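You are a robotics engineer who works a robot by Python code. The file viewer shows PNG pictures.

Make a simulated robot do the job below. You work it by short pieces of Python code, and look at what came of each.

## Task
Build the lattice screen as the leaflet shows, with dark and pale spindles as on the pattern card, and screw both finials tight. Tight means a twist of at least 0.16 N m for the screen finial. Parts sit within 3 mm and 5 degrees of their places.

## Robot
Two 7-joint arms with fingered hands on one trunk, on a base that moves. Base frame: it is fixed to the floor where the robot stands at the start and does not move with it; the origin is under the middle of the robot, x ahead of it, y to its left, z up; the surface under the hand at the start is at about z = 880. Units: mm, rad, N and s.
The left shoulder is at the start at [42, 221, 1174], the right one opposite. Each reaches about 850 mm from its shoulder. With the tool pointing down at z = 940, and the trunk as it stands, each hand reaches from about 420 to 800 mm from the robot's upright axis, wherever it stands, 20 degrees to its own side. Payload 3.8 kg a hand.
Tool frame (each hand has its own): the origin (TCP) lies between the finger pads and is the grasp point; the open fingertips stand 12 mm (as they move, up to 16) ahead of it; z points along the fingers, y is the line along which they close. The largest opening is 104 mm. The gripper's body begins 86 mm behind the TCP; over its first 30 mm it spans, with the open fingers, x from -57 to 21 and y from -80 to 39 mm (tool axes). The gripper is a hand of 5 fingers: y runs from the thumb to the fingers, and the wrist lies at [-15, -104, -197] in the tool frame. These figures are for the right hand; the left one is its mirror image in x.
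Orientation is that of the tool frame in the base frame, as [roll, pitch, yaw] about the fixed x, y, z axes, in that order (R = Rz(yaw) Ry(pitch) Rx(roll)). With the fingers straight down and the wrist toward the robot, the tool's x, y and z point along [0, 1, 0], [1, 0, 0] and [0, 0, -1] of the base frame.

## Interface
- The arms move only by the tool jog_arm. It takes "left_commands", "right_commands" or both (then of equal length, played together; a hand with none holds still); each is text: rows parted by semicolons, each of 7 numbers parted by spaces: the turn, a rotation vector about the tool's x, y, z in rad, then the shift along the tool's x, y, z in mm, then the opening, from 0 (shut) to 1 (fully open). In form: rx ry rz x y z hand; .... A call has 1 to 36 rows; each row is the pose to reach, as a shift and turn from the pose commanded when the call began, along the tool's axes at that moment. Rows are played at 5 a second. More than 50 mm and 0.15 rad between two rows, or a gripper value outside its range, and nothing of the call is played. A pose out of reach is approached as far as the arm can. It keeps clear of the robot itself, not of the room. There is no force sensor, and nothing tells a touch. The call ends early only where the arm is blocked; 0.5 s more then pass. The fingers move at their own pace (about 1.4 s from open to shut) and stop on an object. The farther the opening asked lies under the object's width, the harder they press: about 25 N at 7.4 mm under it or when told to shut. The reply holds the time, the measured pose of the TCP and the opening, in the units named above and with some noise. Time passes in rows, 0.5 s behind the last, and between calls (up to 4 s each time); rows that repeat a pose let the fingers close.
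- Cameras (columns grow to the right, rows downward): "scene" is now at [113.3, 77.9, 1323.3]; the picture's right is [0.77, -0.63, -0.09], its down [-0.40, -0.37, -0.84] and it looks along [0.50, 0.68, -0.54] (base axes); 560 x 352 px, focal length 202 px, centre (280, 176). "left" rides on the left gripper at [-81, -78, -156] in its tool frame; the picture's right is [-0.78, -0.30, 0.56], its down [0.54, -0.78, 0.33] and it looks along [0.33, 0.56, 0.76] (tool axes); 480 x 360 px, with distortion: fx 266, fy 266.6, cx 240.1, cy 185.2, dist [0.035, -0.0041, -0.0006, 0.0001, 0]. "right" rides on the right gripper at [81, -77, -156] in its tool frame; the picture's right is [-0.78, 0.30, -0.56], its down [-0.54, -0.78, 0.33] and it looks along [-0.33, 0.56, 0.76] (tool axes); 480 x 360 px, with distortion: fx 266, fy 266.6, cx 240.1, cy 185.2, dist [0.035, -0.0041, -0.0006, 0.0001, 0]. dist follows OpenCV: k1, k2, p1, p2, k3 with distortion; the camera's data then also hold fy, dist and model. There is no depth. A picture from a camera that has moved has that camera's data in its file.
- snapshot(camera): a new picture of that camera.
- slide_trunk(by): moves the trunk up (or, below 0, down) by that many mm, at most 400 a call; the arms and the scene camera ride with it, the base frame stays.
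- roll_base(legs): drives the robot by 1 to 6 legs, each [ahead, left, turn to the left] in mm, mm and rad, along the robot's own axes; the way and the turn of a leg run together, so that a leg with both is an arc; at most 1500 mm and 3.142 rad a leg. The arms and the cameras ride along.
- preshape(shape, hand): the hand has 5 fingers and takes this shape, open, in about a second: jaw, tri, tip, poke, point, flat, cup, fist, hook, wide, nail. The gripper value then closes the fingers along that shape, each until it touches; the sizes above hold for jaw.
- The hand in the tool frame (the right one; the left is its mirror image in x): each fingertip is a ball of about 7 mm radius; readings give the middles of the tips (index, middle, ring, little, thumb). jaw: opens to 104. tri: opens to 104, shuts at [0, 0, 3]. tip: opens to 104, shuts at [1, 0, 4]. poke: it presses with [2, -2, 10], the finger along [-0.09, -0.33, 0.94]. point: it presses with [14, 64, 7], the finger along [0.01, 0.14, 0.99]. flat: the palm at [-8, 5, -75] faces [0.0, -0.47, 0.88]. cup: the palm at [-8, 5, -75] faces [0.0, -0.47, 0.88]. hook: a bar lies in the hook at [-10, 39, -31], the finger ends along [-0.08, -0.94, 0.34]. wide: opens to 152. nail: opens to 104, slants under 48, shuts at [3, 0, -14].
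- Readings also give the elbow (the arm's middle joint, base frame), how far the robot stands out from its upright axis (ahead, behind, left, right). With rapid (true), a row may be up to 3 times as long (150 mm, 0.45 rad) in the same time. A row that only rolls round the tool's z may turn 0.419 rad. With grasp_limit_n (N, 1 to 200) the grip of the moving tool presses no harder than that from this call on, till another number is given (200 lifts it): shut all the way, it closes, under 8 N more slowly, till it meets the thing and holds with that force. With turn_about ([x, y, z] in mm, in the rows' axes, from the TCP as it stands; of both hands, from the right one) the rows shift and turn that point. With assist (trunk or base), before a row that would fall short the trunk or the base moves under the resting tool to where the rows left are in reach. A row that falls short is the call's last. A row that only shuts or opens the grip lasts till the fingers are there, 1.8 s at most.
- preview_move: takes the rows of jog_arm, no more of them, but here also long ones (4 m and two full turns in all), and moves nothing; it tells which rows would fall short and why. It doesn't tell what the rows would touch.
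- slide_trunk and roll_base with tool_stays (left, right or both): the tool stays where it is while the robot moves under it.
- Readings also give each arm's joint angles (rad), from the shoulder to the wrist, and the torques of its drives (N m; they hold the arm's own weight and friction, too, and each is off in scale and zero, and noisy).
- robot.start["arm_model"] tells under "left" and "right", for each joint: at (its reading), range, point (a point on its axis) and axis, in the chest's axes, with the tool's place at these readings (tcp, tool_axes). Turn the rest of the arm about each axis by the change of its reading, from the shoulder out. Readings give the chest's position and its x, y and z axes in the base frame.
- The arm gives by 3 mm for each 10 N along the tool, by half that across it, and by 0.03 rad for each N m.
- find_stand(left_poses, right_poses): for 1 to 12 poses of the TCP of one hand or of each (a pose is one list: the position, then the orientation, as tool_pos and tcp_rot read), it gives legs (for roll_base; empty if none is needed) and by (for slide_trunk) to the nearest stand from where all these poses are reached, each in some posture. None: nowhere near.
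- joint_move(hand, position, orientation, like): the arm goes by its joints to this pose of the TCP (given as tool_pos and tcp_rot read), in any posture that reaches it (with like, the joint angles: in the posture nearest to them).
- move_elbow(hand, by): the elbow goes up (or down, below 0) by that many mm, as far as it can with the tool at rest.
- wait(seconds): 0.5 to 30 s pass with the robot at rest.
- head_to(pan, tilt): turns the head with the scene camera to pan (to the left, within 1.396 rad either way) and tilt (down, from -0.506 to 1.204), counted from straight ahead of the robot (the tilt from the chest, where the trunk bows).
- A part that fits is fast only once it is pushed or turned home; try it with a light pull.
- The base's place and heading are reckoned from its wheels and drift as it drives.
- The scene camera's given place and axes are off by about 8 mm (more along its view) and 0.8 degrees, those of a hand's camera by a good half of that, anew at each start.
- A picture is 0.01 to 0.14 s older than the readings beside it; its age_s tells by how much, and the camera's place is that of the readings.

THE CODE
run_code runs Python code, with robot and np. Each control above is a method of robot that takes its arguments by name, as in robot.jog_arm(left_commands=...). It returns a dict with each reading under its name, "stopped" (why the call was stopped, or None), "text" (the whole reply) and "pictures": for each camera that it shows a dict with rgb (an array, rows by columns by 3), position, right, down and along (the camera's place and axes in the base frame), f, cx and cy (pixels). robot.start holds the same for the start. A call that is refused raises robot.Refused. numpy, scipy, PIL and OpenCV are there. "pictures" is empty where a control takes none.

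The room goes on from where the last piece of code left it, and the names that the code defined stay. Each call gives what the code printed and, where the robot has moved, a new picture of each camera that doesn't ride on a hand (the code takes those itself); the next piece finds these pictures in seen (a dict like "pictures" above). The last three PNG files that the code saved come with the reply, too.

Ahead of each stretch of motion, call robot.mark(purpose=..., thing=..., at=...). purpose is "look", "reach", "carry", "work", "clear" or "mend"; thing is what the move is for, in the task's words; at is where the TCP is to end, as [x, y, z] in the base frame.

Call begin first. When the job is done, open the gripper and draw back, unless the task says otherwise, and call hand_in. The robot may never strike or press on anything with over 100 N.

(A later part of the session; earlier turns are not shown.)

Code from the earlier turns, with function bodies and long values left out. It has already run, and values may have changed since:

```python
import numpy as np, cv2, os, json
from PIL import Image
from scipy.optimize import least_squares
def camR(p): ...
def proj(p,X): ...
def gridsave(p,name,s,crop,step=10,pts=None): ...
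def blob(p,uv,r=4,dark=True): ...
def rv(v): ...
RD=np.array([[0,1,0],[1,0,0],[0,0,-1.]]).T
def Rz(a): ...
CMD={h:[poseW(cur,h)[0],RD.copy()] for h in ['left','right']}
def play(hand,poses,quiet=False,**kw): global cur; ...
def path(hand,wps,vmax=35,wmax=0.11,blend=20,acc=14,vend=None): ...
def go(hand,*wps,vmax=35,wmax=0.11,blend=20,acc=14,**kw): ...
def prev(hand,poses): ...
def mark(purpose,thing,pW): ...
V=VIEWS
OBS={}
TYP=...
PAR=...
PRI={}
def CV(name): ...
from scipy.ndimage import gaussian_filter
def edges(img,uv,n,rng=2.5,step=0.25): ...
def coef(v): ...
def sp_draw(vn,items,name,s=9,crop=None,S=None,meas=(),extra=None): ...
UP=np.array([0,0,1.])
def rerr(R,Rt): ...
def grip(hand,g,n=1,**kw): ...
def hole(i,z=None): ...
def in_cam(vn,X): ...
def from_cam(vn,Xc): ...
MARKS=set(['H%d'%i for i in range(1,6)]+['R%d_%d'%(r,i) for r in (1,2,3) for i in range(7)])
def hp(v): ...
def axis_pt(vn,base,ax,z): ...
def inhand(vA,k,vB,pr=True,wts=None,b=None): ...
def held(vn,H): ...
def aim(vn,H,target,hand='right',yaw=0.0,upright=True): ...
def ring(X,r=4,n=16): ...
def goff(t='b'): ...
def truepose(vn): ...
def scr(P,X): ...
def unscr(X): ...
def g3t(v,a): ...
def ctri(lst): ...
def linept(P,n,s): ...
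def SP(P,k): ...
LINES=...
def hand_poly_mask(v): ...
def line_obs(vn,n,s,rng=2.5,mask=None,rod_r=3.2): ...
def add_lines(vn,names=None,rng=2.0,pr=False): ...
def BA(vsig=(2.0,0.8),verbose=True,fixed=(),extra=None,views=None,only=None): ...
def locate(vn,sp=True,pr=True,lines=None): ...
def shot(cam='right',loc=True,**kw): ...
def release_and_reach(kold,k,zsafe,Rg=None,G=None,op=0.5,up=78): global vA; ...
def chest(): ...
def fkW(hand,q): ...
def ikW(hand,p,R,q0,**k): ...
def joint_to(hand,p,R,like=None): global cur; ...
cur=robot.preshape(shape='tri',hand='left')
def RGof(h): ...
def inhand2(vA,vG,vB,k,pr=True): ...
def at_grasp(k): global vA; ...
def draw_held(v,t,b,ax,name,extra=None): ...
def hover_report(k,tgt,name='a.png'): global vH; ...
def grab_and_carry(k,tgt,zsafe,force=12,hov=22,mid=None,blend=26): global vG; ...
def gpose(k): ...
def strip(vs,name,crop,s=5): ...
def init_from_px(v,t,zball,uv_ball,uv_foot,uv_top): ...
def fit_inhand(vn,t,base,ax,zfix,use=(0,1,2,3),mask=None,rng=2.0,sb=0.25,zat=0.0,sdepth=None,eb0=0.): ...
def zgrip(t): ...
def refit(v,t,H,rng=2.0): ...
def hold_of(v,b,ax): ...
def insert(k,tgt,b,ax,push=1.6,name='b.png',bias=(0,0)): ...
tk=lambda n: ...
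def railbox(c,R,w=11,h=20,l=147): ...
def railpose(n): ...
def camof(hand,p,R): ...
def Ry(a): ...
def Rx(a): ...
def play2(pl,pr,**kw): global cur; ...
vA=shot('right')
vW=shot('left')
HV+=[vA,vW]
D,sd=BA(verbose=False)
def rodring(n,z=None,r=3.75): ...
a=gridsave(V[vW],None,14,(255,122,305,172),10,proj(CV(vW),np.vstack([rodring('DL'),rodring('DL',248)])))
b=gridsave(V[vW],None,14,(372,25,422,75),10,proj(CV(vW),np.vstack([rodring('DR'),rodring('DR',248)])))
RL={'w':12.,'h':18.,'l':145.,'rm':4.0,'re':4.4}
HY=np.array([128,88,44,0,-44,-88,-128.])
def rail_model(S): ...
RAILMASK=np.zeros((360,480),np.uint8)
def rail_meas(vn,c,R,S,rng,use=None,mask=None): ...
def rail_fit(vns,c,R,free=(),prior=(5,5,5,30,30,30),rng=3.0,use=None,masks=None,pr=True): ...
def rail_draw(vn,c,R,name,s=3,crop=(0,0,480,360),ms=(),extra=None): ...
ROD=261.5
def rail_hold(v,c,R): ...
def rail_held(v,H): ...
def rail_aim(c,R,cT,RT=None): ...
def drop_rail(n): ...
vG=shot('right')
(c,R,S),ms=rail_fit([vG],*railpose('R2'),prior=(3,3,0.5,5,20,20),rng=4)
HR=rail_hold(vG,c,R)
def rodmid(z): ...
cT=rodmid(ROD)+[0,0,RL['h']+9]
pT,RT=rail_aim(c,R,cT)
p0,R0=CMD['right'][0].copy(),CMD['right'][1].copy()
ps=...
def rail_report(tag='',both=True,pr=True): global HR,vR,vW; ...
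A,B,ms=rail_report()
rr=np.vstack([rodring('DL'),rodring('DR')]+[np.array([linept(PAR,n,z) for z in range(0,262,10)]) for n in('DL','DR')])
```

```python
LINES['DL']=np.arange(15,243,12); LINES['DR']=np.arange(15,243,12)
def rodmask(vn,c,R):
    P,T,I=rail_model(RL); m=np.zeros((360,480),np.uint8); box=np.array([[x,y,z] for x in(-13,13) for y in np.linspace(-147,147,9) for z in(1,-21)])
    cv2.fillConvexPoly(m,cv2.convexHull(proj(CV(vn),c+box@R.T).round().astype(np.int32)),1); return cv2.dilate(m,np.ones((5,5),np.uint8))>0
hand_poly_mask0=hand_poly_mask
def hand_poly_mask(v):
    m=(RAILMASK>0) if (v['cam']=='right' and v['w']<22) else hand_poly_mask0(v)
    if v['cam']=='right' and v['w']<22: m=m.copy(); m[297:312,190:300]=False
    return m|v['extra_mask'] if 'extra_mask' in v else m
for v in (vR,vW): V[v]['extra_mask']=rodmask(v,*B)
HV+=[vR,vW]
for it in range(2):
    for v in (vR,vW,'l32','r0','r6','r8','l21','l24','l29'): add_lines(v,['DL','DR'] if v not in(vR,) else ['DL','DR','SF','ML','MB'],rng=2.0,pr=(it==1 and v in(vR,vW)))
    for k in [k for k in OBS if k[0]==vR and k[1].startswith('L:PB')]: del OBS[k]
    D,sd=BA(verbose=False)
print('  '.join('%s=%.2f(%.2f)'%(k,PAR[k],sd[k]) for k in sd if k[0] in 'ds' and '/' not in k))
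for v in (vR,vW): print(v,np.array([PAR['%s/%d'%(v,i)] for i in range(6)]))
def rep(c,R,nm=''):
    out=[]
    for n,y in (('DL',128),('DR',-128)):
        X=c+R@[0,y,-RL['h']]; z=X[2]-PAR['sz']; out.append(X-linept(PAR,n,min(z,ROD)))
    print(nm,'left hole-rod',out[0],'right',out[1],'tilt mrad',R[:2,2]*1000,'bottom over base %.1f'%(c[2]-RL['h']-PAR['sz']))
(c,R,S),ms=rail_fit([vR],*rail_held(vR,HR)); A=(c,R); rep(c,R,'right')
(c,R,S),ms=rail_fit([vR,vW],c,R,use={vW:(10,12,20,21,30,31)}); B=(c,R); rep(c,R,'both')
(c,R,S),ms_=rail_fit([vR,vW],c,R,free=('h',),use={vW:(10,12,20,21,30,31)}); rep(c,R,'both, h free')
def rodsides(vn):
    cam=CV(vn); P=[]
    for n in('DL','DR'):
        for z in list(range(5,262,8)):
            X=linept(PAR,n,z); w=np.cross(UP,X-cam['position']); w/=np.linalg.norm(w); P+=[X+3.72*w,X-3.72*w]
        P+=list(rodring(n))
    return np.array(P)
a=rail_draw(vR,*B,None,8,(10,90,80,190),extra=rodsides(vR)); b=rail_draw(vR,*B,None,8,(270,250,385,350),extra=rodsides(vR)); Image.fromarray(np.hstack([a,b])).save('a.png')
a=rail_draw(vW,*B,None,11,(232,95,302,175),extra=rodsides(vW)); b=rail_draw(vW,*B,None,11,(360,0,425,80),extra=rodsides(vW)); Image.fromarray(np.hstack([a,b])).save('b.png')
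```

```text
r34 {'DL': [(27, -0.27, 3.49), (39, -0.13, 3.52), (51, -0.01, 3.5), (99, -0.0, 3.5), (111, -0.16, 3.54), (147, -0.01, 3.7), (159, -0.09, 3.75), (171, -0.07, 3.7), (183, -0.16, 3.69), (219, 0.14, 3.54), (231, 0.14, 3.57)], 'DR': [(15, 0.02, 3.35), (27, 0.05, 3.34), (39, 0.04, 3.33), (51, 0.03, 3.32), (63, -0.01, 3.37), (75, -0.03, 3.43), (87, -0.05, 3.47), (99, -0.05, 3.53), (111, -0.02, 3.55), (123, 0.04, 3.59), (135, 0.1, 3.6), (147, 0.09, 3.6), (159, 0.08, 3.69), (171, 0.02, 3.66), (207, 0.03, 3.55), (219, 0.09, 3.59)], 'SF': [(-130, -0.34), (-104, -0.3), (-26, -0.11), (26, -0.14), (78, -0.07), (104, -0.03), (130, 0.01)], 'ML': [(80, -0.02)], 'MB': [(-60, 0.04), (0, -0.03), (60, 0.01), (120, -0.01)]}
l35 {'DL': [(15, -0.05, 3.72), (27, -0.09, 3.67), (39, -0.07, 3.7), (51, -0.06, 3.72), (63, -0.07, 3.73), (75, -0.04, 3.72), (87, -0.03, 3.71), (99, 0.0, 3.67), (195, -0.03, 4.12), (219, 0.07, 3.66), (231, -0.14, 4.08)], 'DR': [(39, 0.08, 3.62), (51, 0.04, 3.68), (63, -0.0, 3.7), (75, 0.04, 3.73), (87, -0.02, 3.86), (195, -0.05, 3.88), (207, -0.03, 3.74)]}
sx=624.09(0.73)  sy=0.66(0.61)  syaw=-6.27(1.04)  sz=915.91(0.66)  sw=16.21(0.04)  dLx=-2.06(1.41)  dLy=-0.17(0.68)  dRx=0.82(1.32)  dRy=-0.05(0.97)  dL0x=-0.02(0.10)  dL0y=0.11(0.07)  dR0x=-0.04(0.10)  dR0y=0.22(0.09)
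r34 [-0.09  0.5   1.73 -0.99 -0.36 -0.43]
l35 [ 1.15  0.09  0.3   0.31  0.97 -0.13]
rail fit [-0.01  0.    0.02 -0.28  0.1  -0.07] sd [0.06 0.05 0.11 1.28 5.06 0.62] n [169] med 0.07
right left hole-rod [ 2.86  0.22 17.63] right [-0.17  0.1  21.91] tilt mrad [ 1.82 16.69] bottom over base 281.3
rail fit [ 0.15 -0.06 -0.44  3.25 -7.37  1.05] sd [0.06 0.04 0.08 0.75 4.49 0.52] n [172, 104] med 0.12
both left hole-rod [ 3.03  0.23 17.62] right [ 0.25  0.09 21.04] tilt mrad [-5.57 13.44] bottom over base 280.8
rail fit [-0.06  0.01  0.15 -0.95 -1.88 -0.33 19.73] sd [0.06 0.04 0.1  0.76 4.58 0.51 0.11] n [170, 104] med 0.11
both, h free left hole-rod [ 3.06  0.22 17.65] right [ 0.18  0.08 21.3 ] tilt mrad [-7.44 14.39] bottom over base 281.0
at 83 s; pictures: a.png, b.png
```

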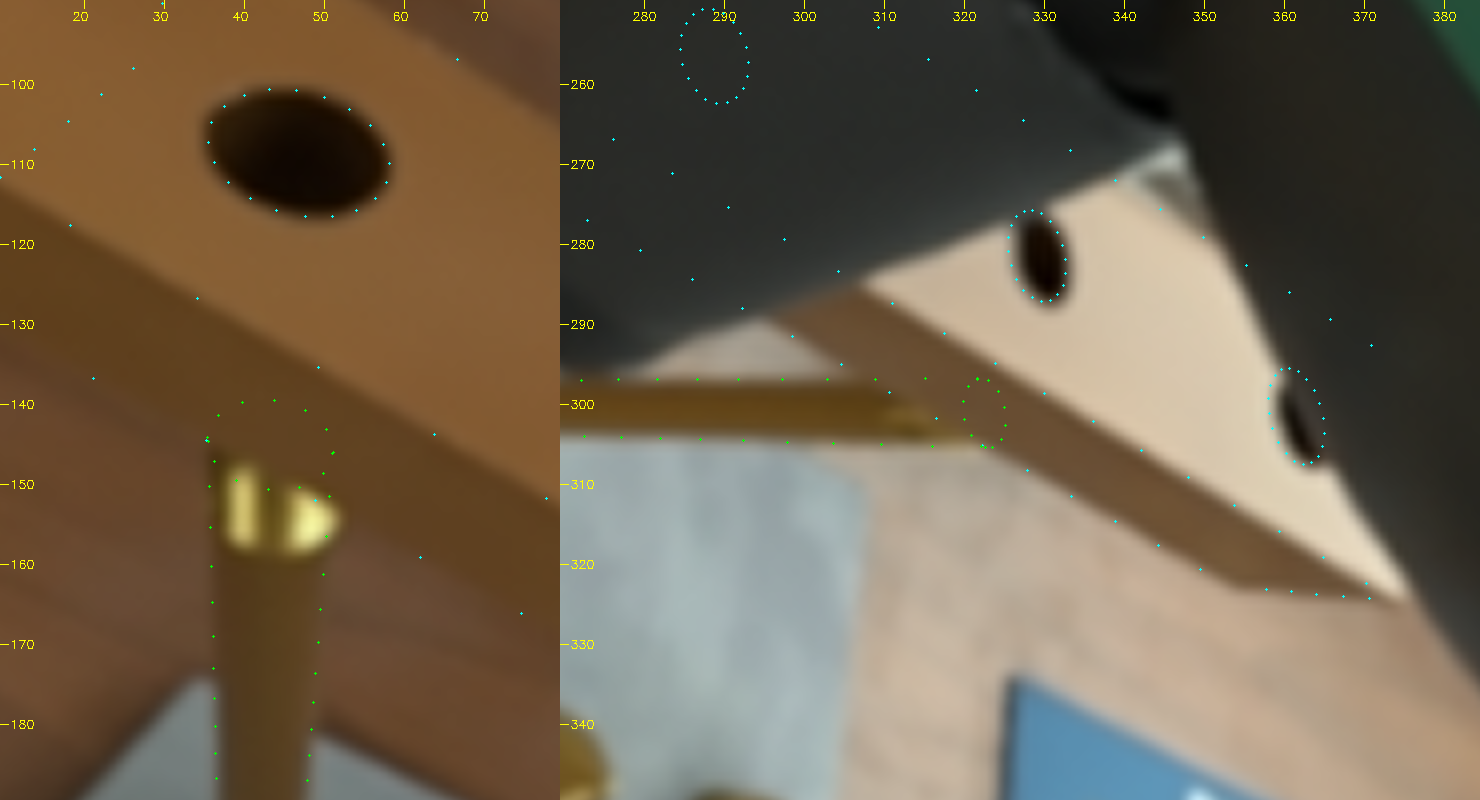

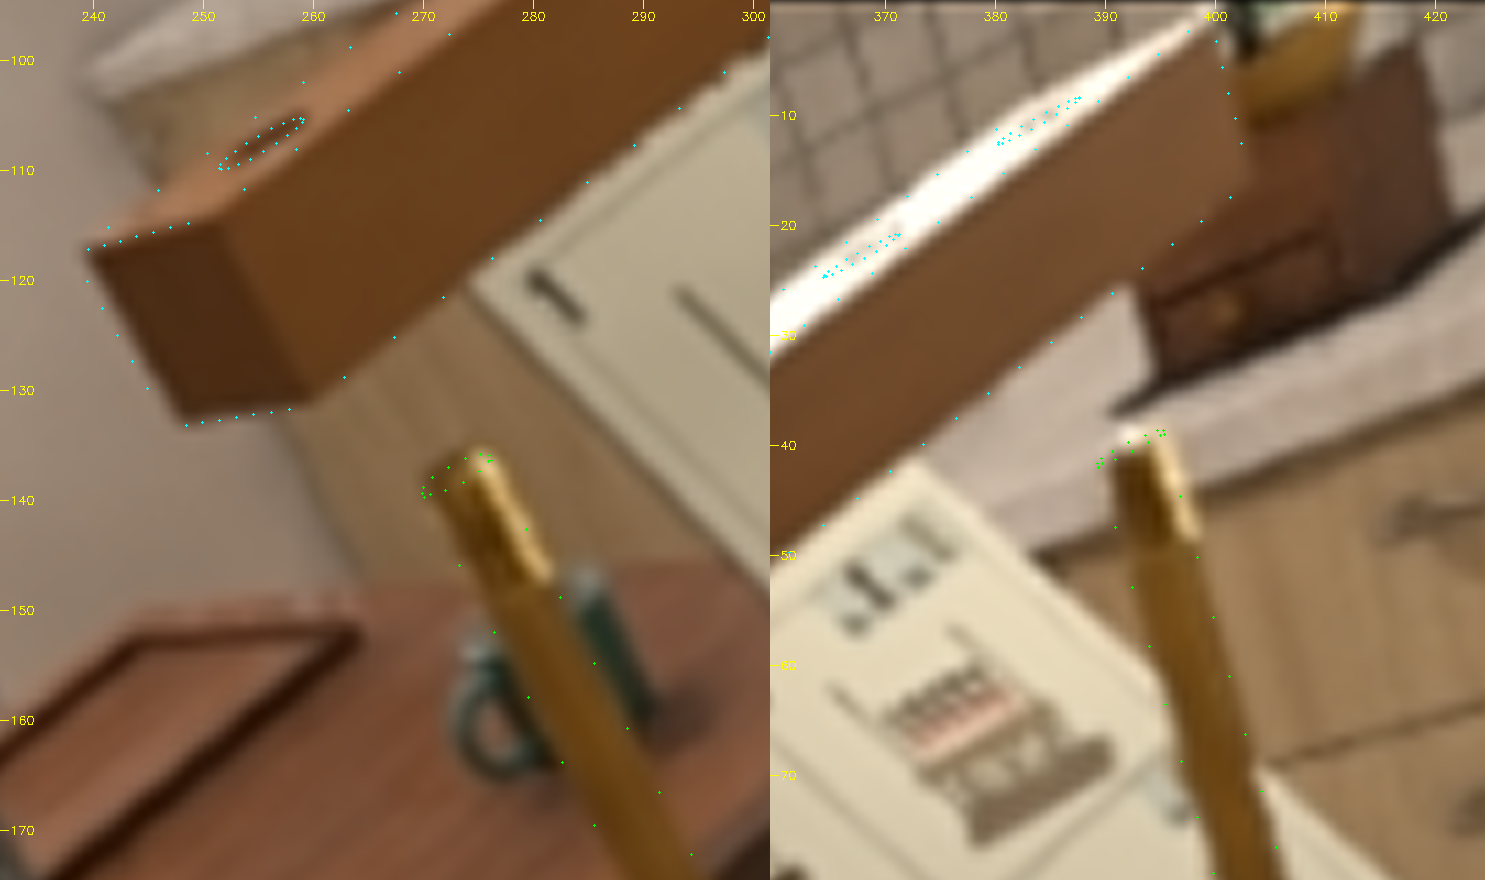

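```python
RL['h']=19.65
def rodyaw(z=None):
    d=linept(PAR,'DL',ROD if z is None else z)-linept(PAR,'DR',ROD if z is None else z); return Rz(np.arctan2(-d[0],d[1]))
def rail_report(both=True,pr=False):
    global vR,vW,HR
    def sh(cam,c,R):
        n=shot(cam,loc=False); 
        if cam=='right': c,R=rail_held(n,HR)
        V[n]['extra_mask']=rodmask(n,c,R); locate(n,pr=pr,lines=['SF','ML','MB','DL','DR']); return n
    vR=sh('right',None,None)
    (c,R,S),ms=rail_fit([vR],*rail_held(vR,HR),rng=4,pr=pr); HR=rail_hold(vR,c,R); rep(c,R,'right cam:')
    if both:
        vW=sh('left',c,R); (c2,R2,S),ms=rail_fit([vR,vW],c,R,rng=2.0,use={vW:(10,12,20,21,30,31)},pr=pr); rep(c2,R2,'both cams:')
        return (c+c2)/2,rv(rerr(R2,R)/2)@R
    return c,R
c,R=(A[0]+B[0])/2,rv(rerr(B[1],A[1])/2)@A[1]
pT,RT=rail_aim(c,R,rodmid(ROD)+[0,0,RL['h']+3],rodyaw())
go('right',(pT,RT),vmax=8,acc=4)
c,R=rail_report()
```

```text
t 84.3 right at [ 626.78    0.01 1195.5 ] err [ 1.01 -0.74 -0.43] rot err mrad [-2.7  -2.33  1.68] w 15.7
right cam: left hole-rod [ 0.4  -0.79  2.37] right [-0.52 -0.98  2.72] tilt mrad [-1.66  1.41] bottom over base 264.0
both cams: left hole-rod [ 0.53 -0.79  2.33] right [-0.35 -0.98  2.41] tilt mrad [-7.09  0.33] bottom over base 263.9
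at 84 s; pictures: scene
```

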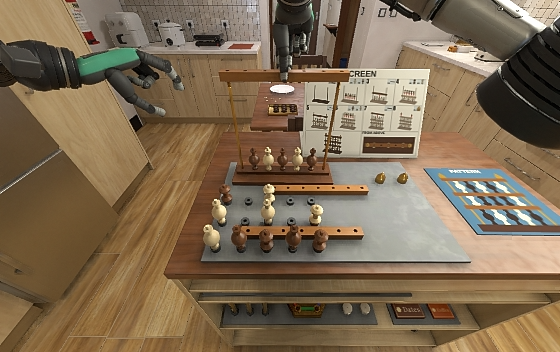

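```python
pT,RT=rail_aim(c,R,rodmid(ROD)+[0,0,RL['h']],rodyaw())
play('right',[(pT+[0,0,z],RT,0) for z in (2,1.2,-0.5,-3,-7)])
c,R=rail_report(); print(cur['right_joint torques'])
a=rail_draw(vW,c,R,None,8,(240,105,310,185),extra=rodsides(vW)); b=rail_draw(vW,c,R,None,8,(360,0,425,80),extra=rodsides(vW)); Image.fromarray(np.hstack([a,b])).save('b.png')
```

```text
t 85.6 right at [ 624.66    2.47 1193.1 ] err [-1.16  0.84  6.63] rot err mrad [ 0.47 -3.73  4.22] w 14.0
right cam: left hole-rod [-2.28 -1.14  3.3 ] right [ 1.19 -1.23  0.  ] tilt mrad [  5.89 -26.62] bottom over base 261.4
both cams: left hole-rod [-1.45 -1.12  1.09] right [-0.03 -1.31  0.13] tilt mrad [-2.44 -3.75] bottom over base 262.1
[10.34, 0.41, 2.88, 0.24, 0.58, 0.83, -0.26]
at 86 s; pictures: scene, b.png
```

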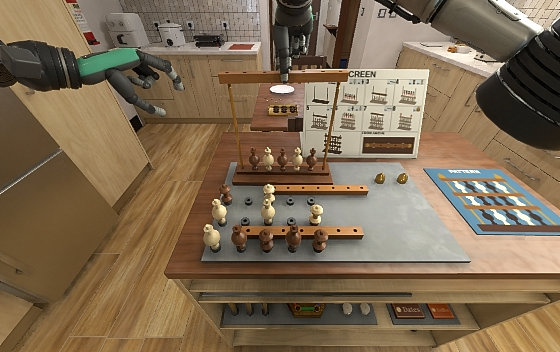

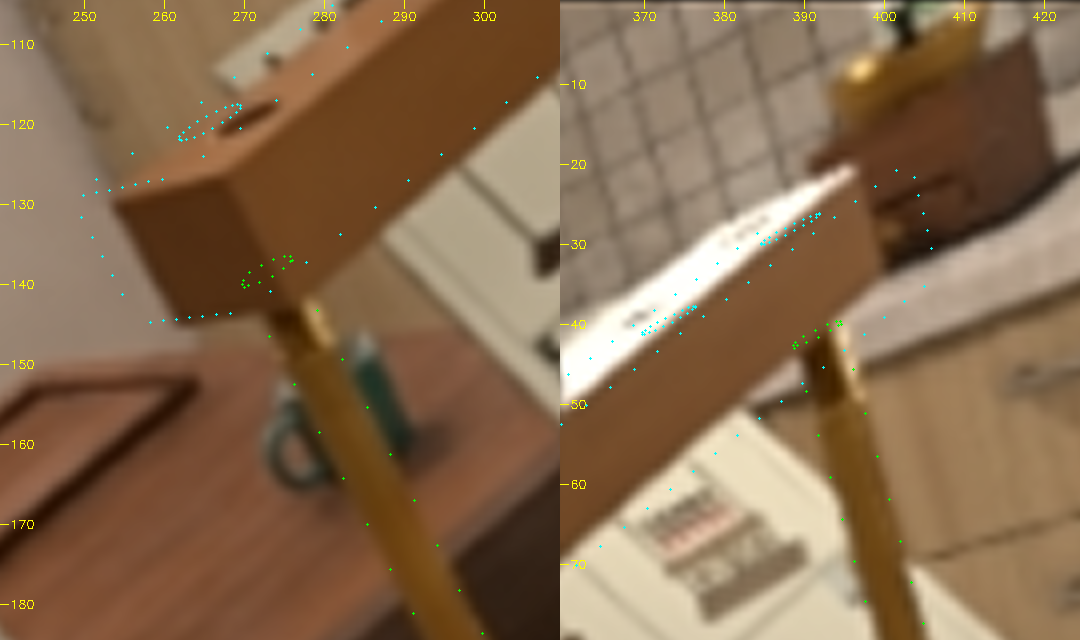

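```python
print(cur['right_fingertips'],vR,vW)
vPrev='r36'
Image.fromarray(np.hstack([gridsave(V[v],None,2,(0,50,400,345),20) for v in (vPrev,vR)])).save('a.png')
Image.fromarray(np.hstack([gridsave(V[v],None,4,(235,0,425,175),20) for v in ('l37',vW)])).save('b.png')
```

```text
[[8.0, 12.8, 3.9], [-10.3, 14.2, 4.0], [-26.6, -4.0, -66.3], [-37.5, -5.4, -69.9], [-2.7, -19.6, 3.7]] r38 l39
at 86 s; pictures: a.png, b.png
```

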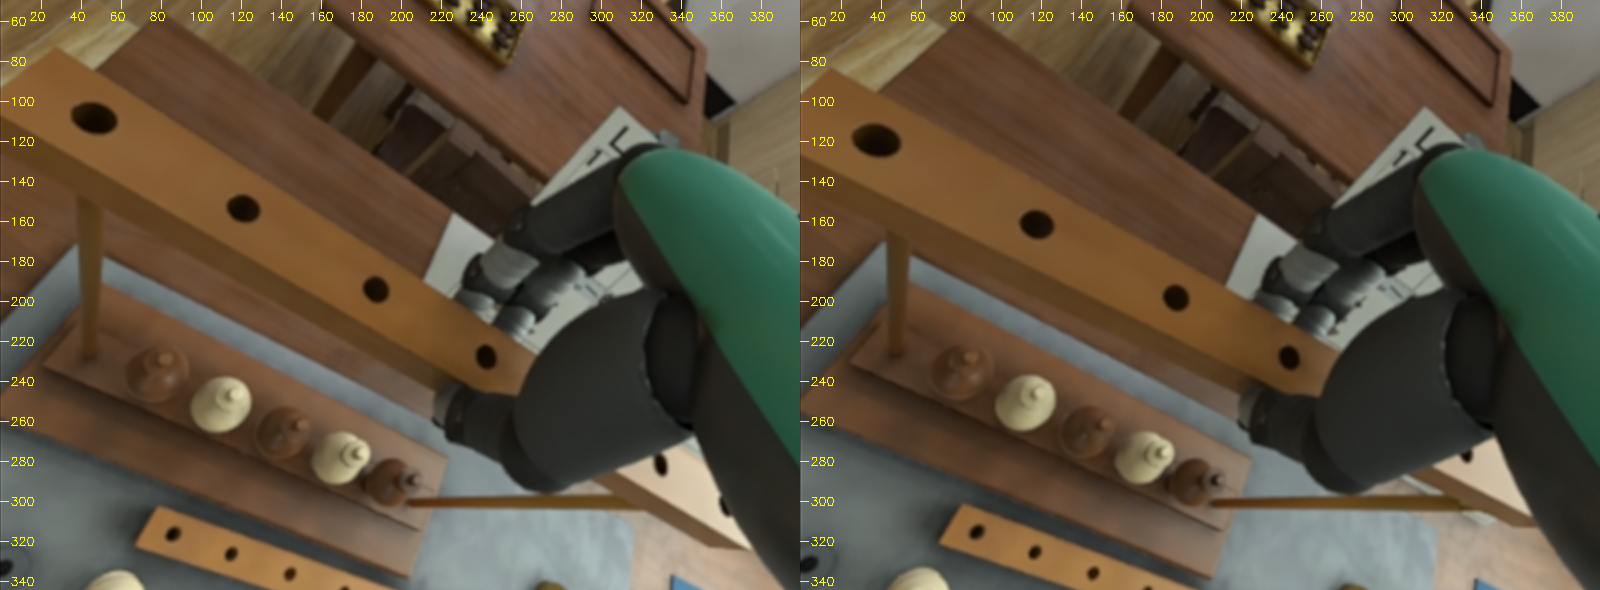

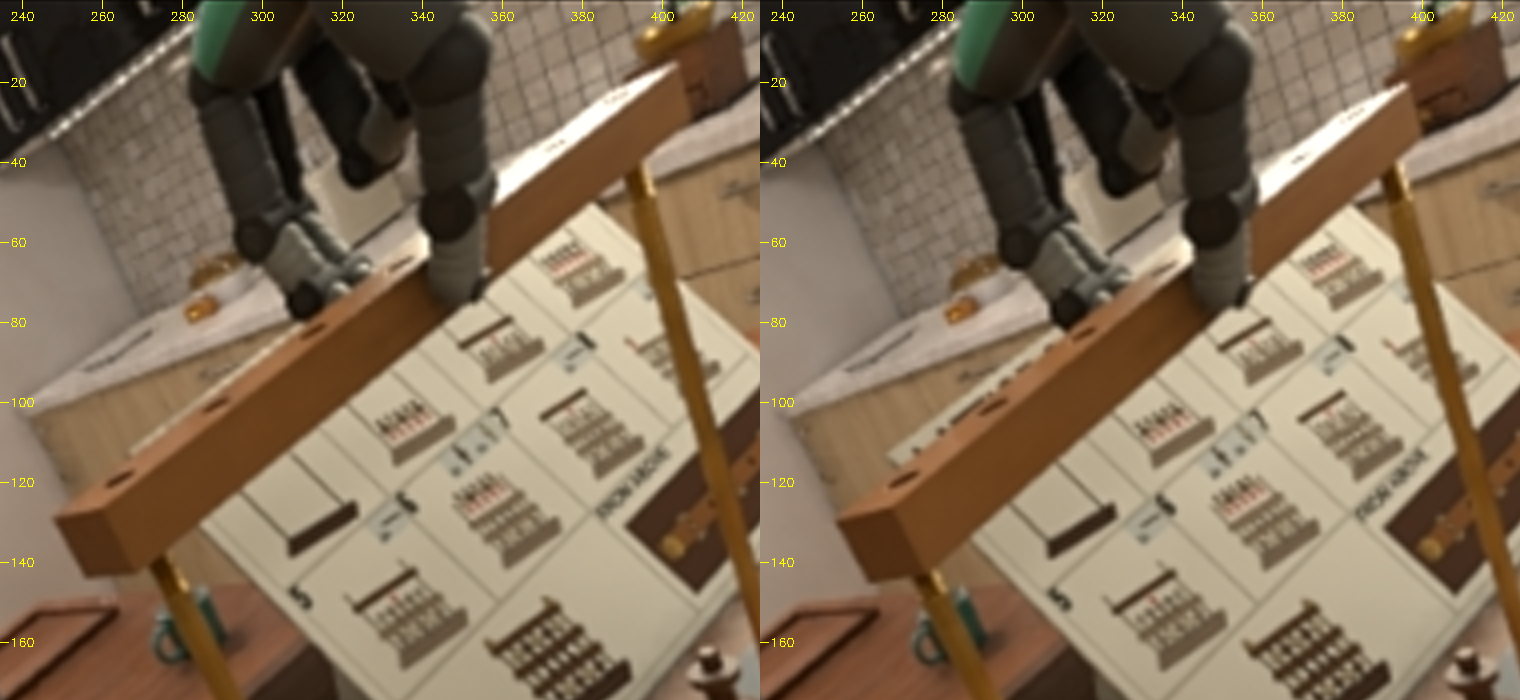

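```python
def rail_coarse(v,c,R,uvs):
    cam=CV(v); ids=list(uvs)
    s=least_squares(lambda x:np.r_[np.concatenate([proj(cam,c+x[:3]+rv(x[3:]/1e3)@R@[0,HY[i],0])-uvs[i] for i in ids]),x[:3]/5,x[3:]/50],np.zeros(6)+1e-6)
    return c+s.x[:3],rv(s.x[3:]/1e3)@R
def rail_track(v,c,R,rad=16):
    uvs={}
    im=gaussian_filter(V[v]['rgb'].astype(float).mean(2),2.5)
    for i in range(4):
        u=proj(CV(v),c+R@[0,HY[i],0]); r_=rad if i<2 else 9; x0,y0=int(u[0]),int(u[1]); w=im[max(0,y0-r_):y0+r_+1,max(0,x0-r_):x0+r_+1]
        j=np.unravel_index(np.argmin(w),w.shape); uvs[i]=blob(V[v],np.array([max(0,x0-r_)+j[1],max(0,y0-r_)+j[0]],float),[15,12,9,8][i])
    return rail_coarse(v,c,R,uvs)
def rail_report(both=True,pr=False):
    global vR,vW,HR
    vR=shot('right',loc=False); c,R=rail_track(vR,*rail_held(vR,HR)); HR=rail_hold(vR,c,R)
    V[vR]['extra_mask']=rodmask(vR,c,R); locate(vR,pr=pr,lines=['SF','ML','MB','DL','DR'])
    (c,R,S),ms=rail_fit([vR],*rail_held(vR,HR),rng=2.5,pr=pr); HR=rail_hold(vR,c,R); rep(c,R,'right cam:')
    p,Rt=truepose(vR); print('   in hand',(c-p)@Rt,rerr(R,Rt@RD.T)*1000,'hand err',p-CMD['right'][0],rerr(Rt,CMD['right'][1])*1000)
    if both:
        vW=shot('left',loc=False); V[vW]['extra_mask']=rodmask(vW,c,R); locate(vW,pr=pr,lines=['SF','ML','MB','DL','DR'])
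        (c2,R2,S),ms=rail_fit([vR,vW],c,R,rng=2.0,use={vW:(10,12,20,21,30,31)},pr=pr); rep(c2,R2,'both cams:')
        return (c+c2)/2,rv(rerr(R2,R)/2)@R
    return c,R
c,R=rail_report()
for v in ['r34','r36']: print(v,truepose(v)[0])
p0,R0=CMD['right'][0].copy(),CMD['right'][1].copy()
mark('mend','rail',p0+[0,0,10])
play('right',[(p0+[0,0,z],R0,0) for z in (4,8,10)])
c,R=rail_report(); print(cur['right_fingertips'])
```

```text
right cam: left hole-rod [-9.88 -1.1   1.39] right [ 7.45 -0.76  1.13] tilt mrad [ 7.76 -0.5 ] bottom over base 262.8
   in hand [-2.   -2.08 -5.41] [-14.63  13.11  65.51] hand err [-0.87  0.31  6.48] [-0.34 -4.99  4.95]
both cams: left hole-rod [-9.83 -1.1   1.45] right [ 7.57 -0.76  0.97] tilt mrad [ 4.36 -1.59] bottom over base 262.7
r34 [ 627.42    2.3  1211.95]
r36 [ 625.94    1.06 1194.88]
t 86.7 right at [ 624.01    1.62 1197.2 ] err [-1.81 -0.01  0.73] rot err mrad [-3.5   2.47  3.31] w 14.5
right cam: left hole-rod [-5.22 -1.3   2.47] right [ 0.85 -1.43  4.45] tilt mrad [12.59  8.02] bottom over base 265.0
   in hand [-1.96 -2.23 -4.72] [-18.91  11.48  21.93] hand err [-1.64 -0.03 -0.66] [-4.46  1.97  4.5 ]
both cams: left hole-rod [-5.63 -1.3   3.14] right [ 0.93 -1.43  4.07] tilt mrad [17.2   4.01] bottom over base 265.1
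[[7.0, 12.4, 3.7], [-10.1, 13.3, 4.0], [-26.6, -4.0, -66.3], [-37.5, -5.4, -69.9], [-1.9, -19.2, 3.0]]
at 87 s; pictures: scene
```

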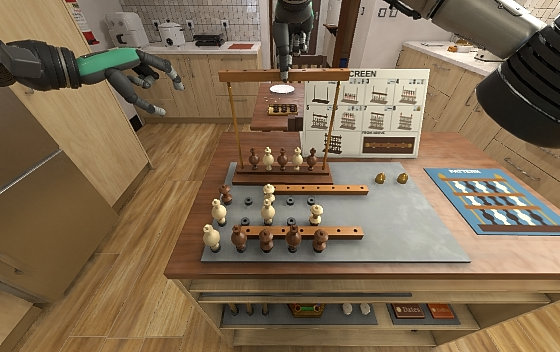

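```python
ROD=262.7
def rail_step(c,R,gap,n=2):
    pT,RT=rail_aim(c,R,rodmid(ROD)+[0,0,RL['h']+gap],rodyaw()); p0,R0=CMD['right']
    play('right',[(p0+(pT-p0)*t,rv(rerr(RT,R0)*t)@R0,0) for t in np.arange(1,n+1)/n],quiet=True)
    return rail_report()
c,R=rail_step(c,R,5.0)
c,R=rail_step(c,R,2.0,1)
```

```text
right cam: left hole-rod [2.33 1.   5.58] right [0.26 0.83 5.33] tilt mrad [-1.83 -0.96] bottom over base 268.2
   in hand [-1.95 -2.22 -4.7 ] [-18.01  12.35  20.86] hand err [-0.41  0.86 -0.13] [-2.3   2.02 -1.75]
both cams: left hole-rod [1.98 1.   6.27] right [0.4  0.83 4.78] tilt mrad [-0.67 -5.81] bottom over base 268.2
right cam: left hole-rod [ 0.06 -0.37  1.53] right [ 0.1  -0.56  1.5 ] tilt mrad [-3.53 -0.11] bottom over base 264.2
   in hand [-1.93 -2.23 -4.71] [-19.38  10.99  20.9 ] hand err [-0.43  0.35 -0.59] [ 1.46  0.28 -0.7 ]
both cams: left hole-rod [-0.33 -0.37  2.23] right [ 0.18 -0.56  1.06] tilt mrad [-0.74 -4.57] bottom over base 264.3
at 88 s; pictures: scene
```

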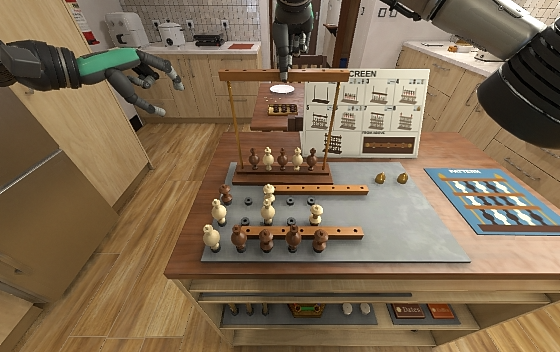

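```python
pT,RT=rail_aim(c,R,rodmid(ROD)+[0,0,RL['h']],rodyaw())
play('right',[(pT+[0,0,z],RT,0) for z in (1.2,0.4,-0.6,-1.8)],quiet=True)
c,R=rail_report()
```

```text
right cam: left hole-rod [ 0.41 -0.66  0.  ] right [ 0.   -0.84  0.  ] tilt mrad [-3.75  8.08] bottom over base 260.3
   in hand [-1.91 -2.24 -4.72] [-19.26  10.36  18.52] hand err [-0.33 -0.35 -1.1 ] [-4.5  -1.28  0.89]
both cams: left hole-rod [ 0.3  -0.68  0.  ] right [ 0.1  -0.87  0.  ] tilt mrad [-5.3   5.84] bottom over base 260.4
at 89 s; pictures: scene
```

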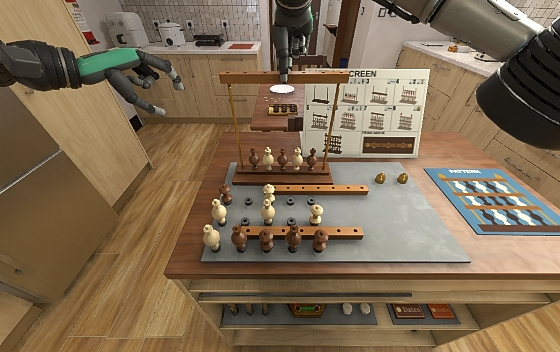

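```python
pT,RT=rail_aim(c,R,rodmid(ROD)+[0,0,RL['h']],rodyaw()); base_off=pT-rodmid(ROD)
def at_level(z): return rodmid(z)+base_off
mark('carry','rail',at_level(70))
zs=[256,249,238,222,202,180,158,137,118,102,91,85]
play('right',[(at_level(z),RT,0) for z in zs])
c,R=rail_report(); print(cur['right_joint torques'])
sp_draw(vW,[('b',hole(i),UP) for i in range(1,6)],'b.png',8,(300,120,460,300),extra=proj(CV(vW),c+rail_model(RL)[0]@R.T))
```

```text
t 91.9 right at [ 627.18    1.46 1025.  ] err [ 0.5  -1.66  8.01] rot err mrad [-1.77 -4.75 -0.6 ] w 15.1
right cam: left hole-rod [-0.86 -1.4   0.  ] right [-0.83 -0.79  0.  ] tilt mrad [ 3.83 77.55] bottom over base 94.7
   in hand [-1.25 -2.2  -5.93] [-97.82  19.51  19.38] hand err [-1.13 -0.57  7.37] [-2.37 -6.74 -1.99]
both cams: left hole-rod [-0.77 -1.4   0.  ] right [-0.75 -0.8   0.  ] tilt mrad [ 0.03 77.36] bottom over base 94.6
[10.01, -0.95, 3.61, 1.87, 1.04, 0.01, -0.12]
at 92 s; pictures: scene, b.png
```

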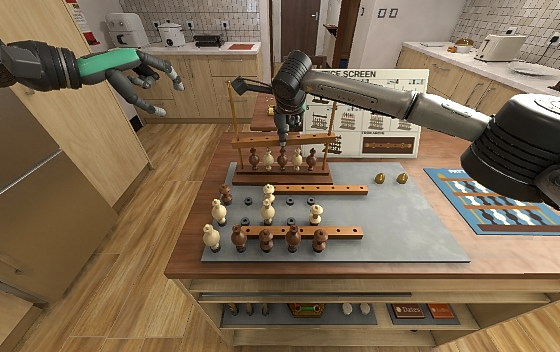

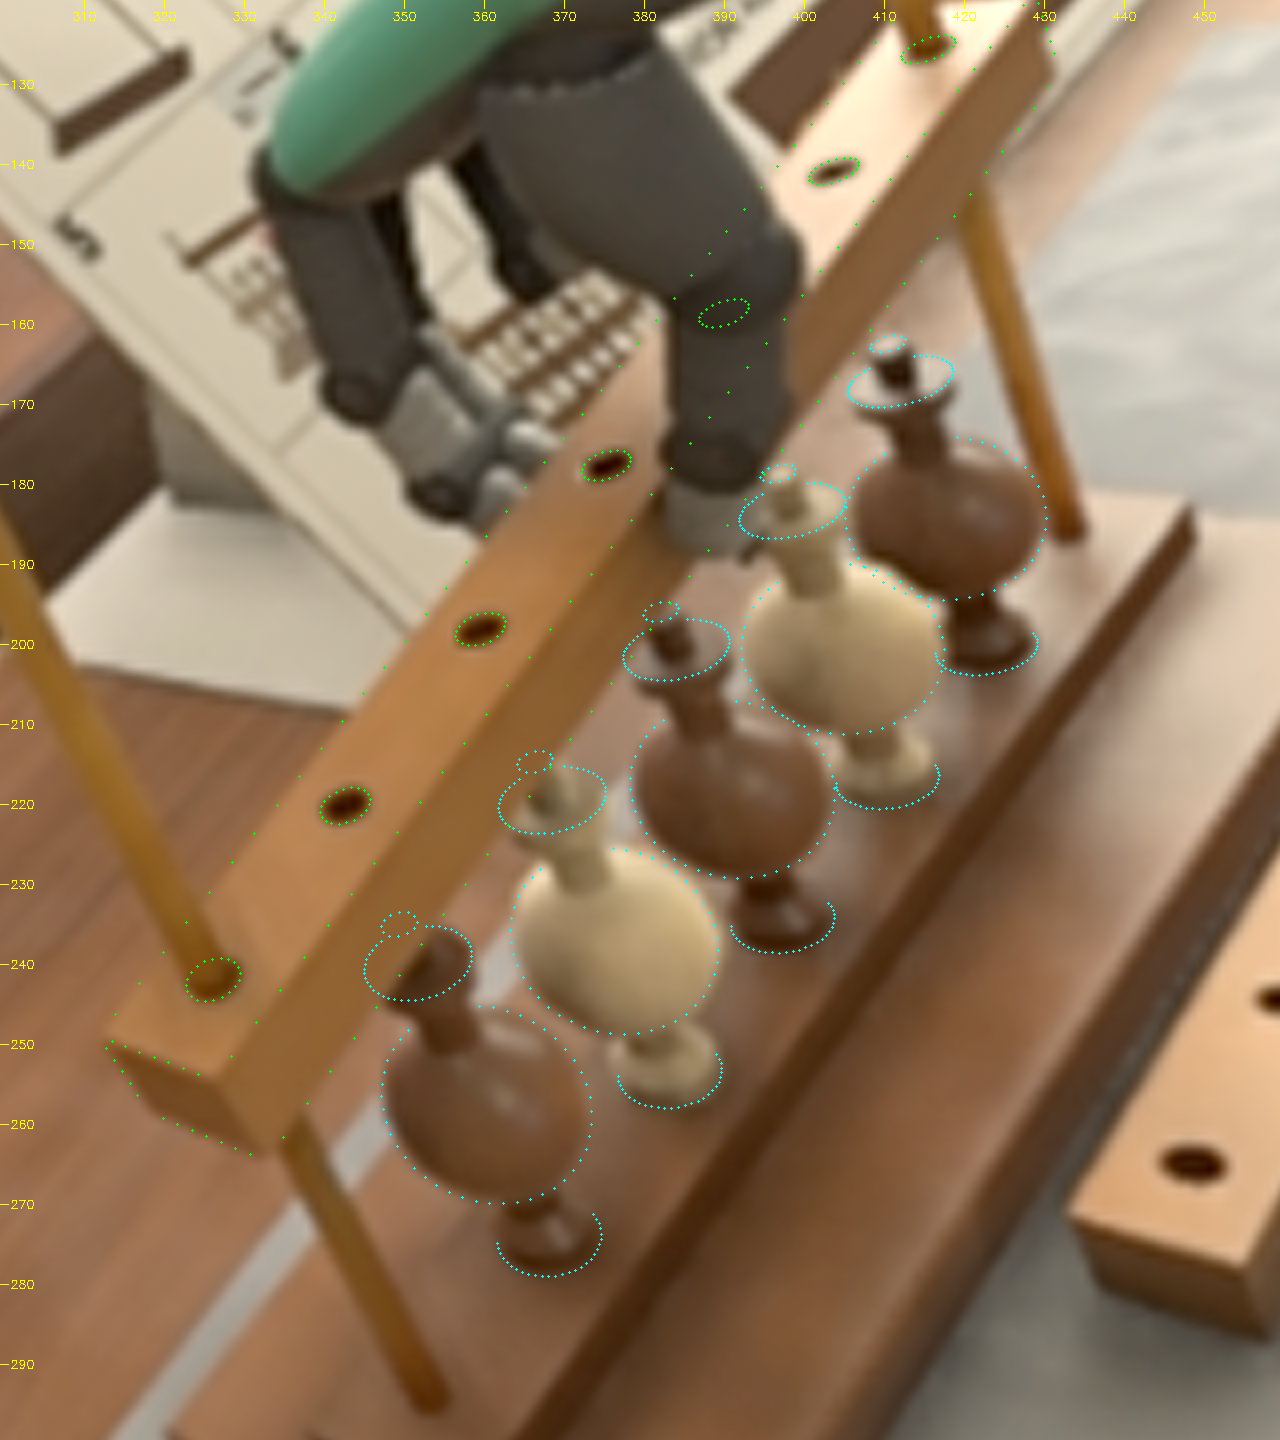

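```python
p0,R0=CMD['right'][0].copy(),CMD['right'][1].copy()
mark('mend','rail',p0+[0,0,6])
play('right',[(p0+np.array([0.6,0.3,7.5])*t,Rx(0.045*s)@R0,0) for t,s in ((0.5,0.1),(1,0.4),(1,0.75),(0.9,1))])
c,R=rail_report(); print(cur['right_joint torques'],cur['right_fingertips'])
```

```text
t 92.8 right at [ 627.36    0.99 1025.5 ] err [ 0.14 -2.4   1.76] rot err mrad [-7.64  0.31  5.56] w 14.5
right cam: left hole-rod [-0.69 -1.4   0.  ] right [-0.62 -0.77  0.  ] tilt mrad [ 1.83 78.84] bottom over base 94.7
   in hand [-0.43 -2.44 -5.55] [-137.65    9.82   15.35] hand err [-1.34 -1.41  1.01] [-8.8   0.31  2.82]
both cams: left hole-rod [-0.64 -1.41  0.  ] right [-0.5 -0.8  0. ] tilt mrad [-2.58 77.79] bottom over base 94.7
[15.82, 0.22, 8.05, 0.97, -0.27, -0.66, -0.02] [[7.0, 12.4, 3.7], [-7.6, 13.0, 3.7], [-26.6, -4.0, -66.3], [-37.5, -5.4, -69.9], [-0.8, -20.1, 3.0]]
at 93 s; pictures: scene
```

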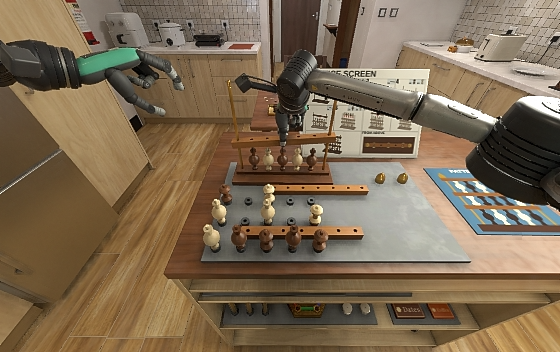

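```python
p0,R0=CMD['right'][0].copy(),CMD['right'][1].copy()
play('right',[(p0+[0.6,0.6,z],R0,0) for z in (2,4.5,7,9)])
c,R=rail_report(); print(cur['right_joint torques'],cur['right_fingertips'])
```

```text
t 94.0 right at [ 625.6     1.38 1025.9 ] err [-2.22 -2.61 -6.84] rot err mrad [-7.51  6.31  2.95] w 14.1
right cam: left hole-rod [-0.59 -1.29  0.  ] right [-0.79 -0.62  0.  ] tilt mrad [ 3.03 80.46] bottom over base 94.7
   in hand [-0.59 -2.66 -4.39] [-139.55    5.26   15.96] hand err [-1.76 -1.77 -6.85] [-8.46  6.18  1.59]
both cams: left hole-rod [-0.67 -1.26  0.  ] right [-0.63 -0.66  0.  ] tilt mrad [-0.63 77.84] bottom over base 94.7
[24.1, -0.36, 13.16, 0.83, -1.54, -1.85, 0.1] [[7.0, 12.4, 3.7], [-7.8, 13.7, 3.9], [-26.6, -4.0, -66.3], [-37.5, -5.4, -69.9], [-0.8, -20.1, 3.0]]
at 94 s; pictures: scene
```

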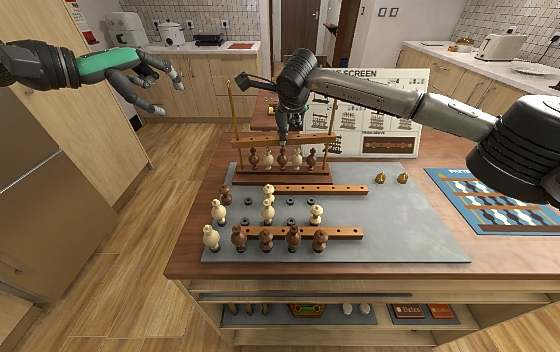

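```python
p0,R0=CMD['right'][0].copy(),CMD['right'][1].copy()
play('right',[(p0+[0,0,z],R0,0) for z in (1.2,2.4,3.6)])
c,R=rail_report(); print(cur['right_joint torques'],cur['right_fingertips'])
Image.fromarray(np.hstack([gridsave(V[v],None,5,(295,100,455,300),20) for v in ('l51',vW)])).save('b.png')
```

```text
t 95.1 right at [ 625.95    1.9  1029.2 ] err [-1.87 -2.09 -7.14] rot err mrad [-1.53  5.18  0.9 ] w 13.4
right cam: left hole-rod [-0.25 -0.99  0.  ] right [-0.25 -0.38  0.  ] tilt mrad [ 2.25 77.86] bottom over base 93.5
   in hand [-0.19 -2.36 -2.6 ] [-141.43    6.87   20.67] hand err [-1.64 -2.04 -9.89] [-3.98  4.02 -2.47]
both cams: left hole-rod [-0.56 -0.94  0.  ] right [-0.16 -0.39  0.  ] tilt mrad [ 2.61 74.71] bottom over base 93.8
[25.56, -0.29, 14.53, 0.6, -1.5, -2.03, 0.02] [[9.1, 12.6, 3.7], [-8.0, 13.8, 4.2], [-26.6, -4.0, -66.3], [-37.5, -5.4, -69.9], [-0.8, -20.1, 3.0]]
at 95 s; pictures: scene, b.png
```

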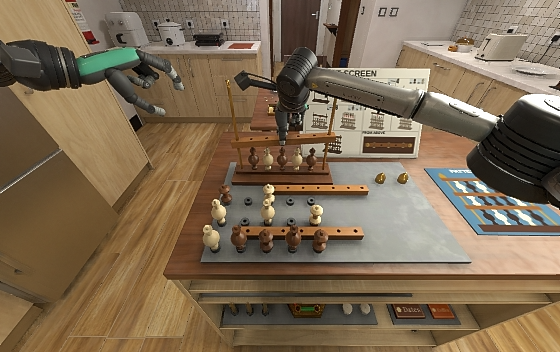

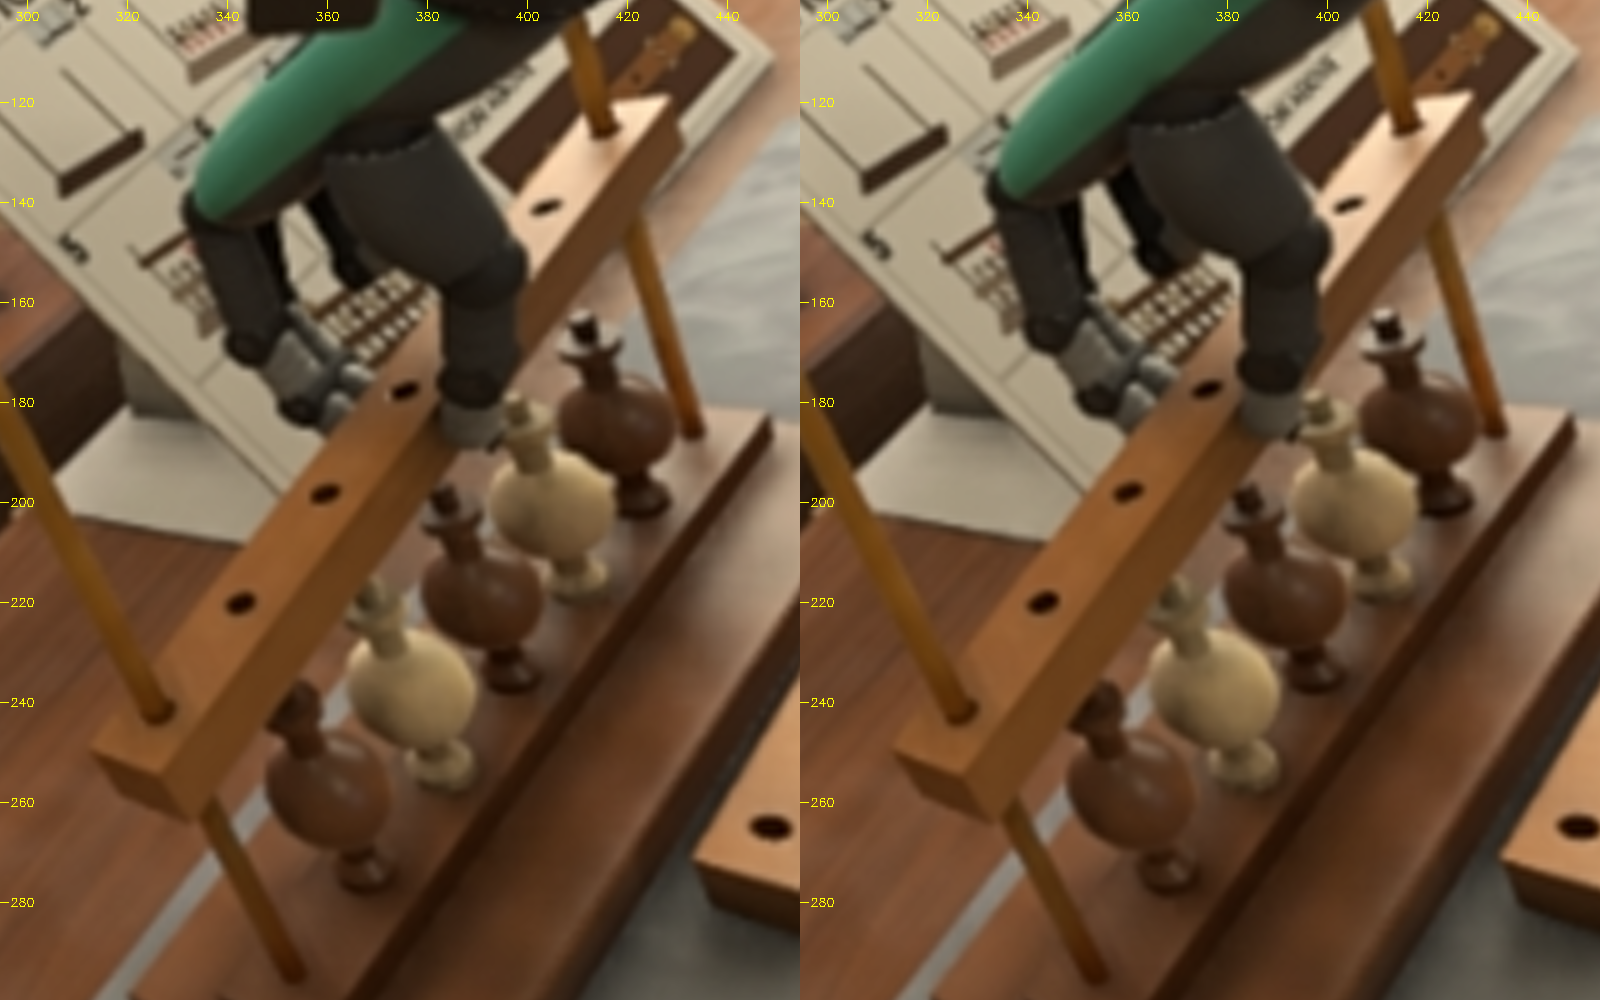

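```python
p0,R0=CMD['right'][0].copy(),CMD['right'][1].copy()
play('right',[(p0+[-0.4,-0.8,z],R0,0) for z in (-3,-6,-8.5)])
c,R=rail_report(pr=True); print(cur['right_joint torques'],cur['right_fingertips'])
def screen_check(vs):
    old={k:PAR[k] for k in PAR if '/' not in k}
    BA(views=vs,only=['sx','sy','syaw','sz'],verbose=False); d={k:round(PAR[k]-old[k],2) for k in ['sx','sy','syaw','sz']}; PAR.update(old); BA(views=vs,only=[],verbose=False); return d
print(vR,vW,screen_check([vR,vW]))
print(screen_check(['r52','l53']) if 'r52' in V else list(V)[-8:])
gridsave(V[vR],'a.png',3,(0,0,480,360),20)
```

```text
t 96.0 right at [ 625.93    1.81 1028.8 ] err [-1.49 -1.39  0.96] rot err mrad [ 1.29 -2.87  1.36] w 13.4
r58 n 16 med 0.08 [-2.09 -1.36 -2.03  0.04 -0.74 -1.27] out []
rail fit [ 0.08  0.01  0.01 -4.04  8.81 -4.38] sd [0.07 0.06 0.13 1.6  5.08 0.88] n [153] med 0.09
right cam: left hole-rod [-0.14 -0.95  0.  ] right [-0.14 -0.33  0.  ] tilt mrad [ 5.04 78.45] bottom over base 92.9
   in hand [-0.   -2.46 -2.92] [-146.02   15.88   19.61] hand err [-0.96 -1.34 -2.23] [-0.02 -2.27 -1.88]
l59 n 31 med 0.14 [ 1.16 -1.69  0.22 -1.01 -0.58 -0.51] out []
rail fit [-0.09 -0.06  0.33  3.7   1.22  1.6 ] sd [0.07 0.06 0.12 1.42 4.59 0.81] n [153, 95] med 0.13
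both cams: left hole-rod [-0.47 -0.9   0.  ] right [-0.04 -0.35  0.  ] tilt mrad [ 6.13 74.77] bottom over base 93.3
[20.13, -0.95, 10.39, 0.74, -0.76, -1.35, -0.07] [[9.1, 12.6, 3.7], [-8.0, 13.0, 3.9], [-26.6, -4.0, -66.3], [-37.5, -5.4, -69.9], [0.1, -19.9, 3.2]]
r58 l59 {'sx': np.float64(0.51), 'sy': np.float64(0.82), 'syaw': np.float64(1.82), 'sz': np.float64(-0.19)}
{'sx': np.float64(0.06), 'sy': np.float64(-0.23), 'syaw': np.float64(0.27), 'sz': np.float64(-0.34)}
at 96 s; pictures: scene, a.png
```

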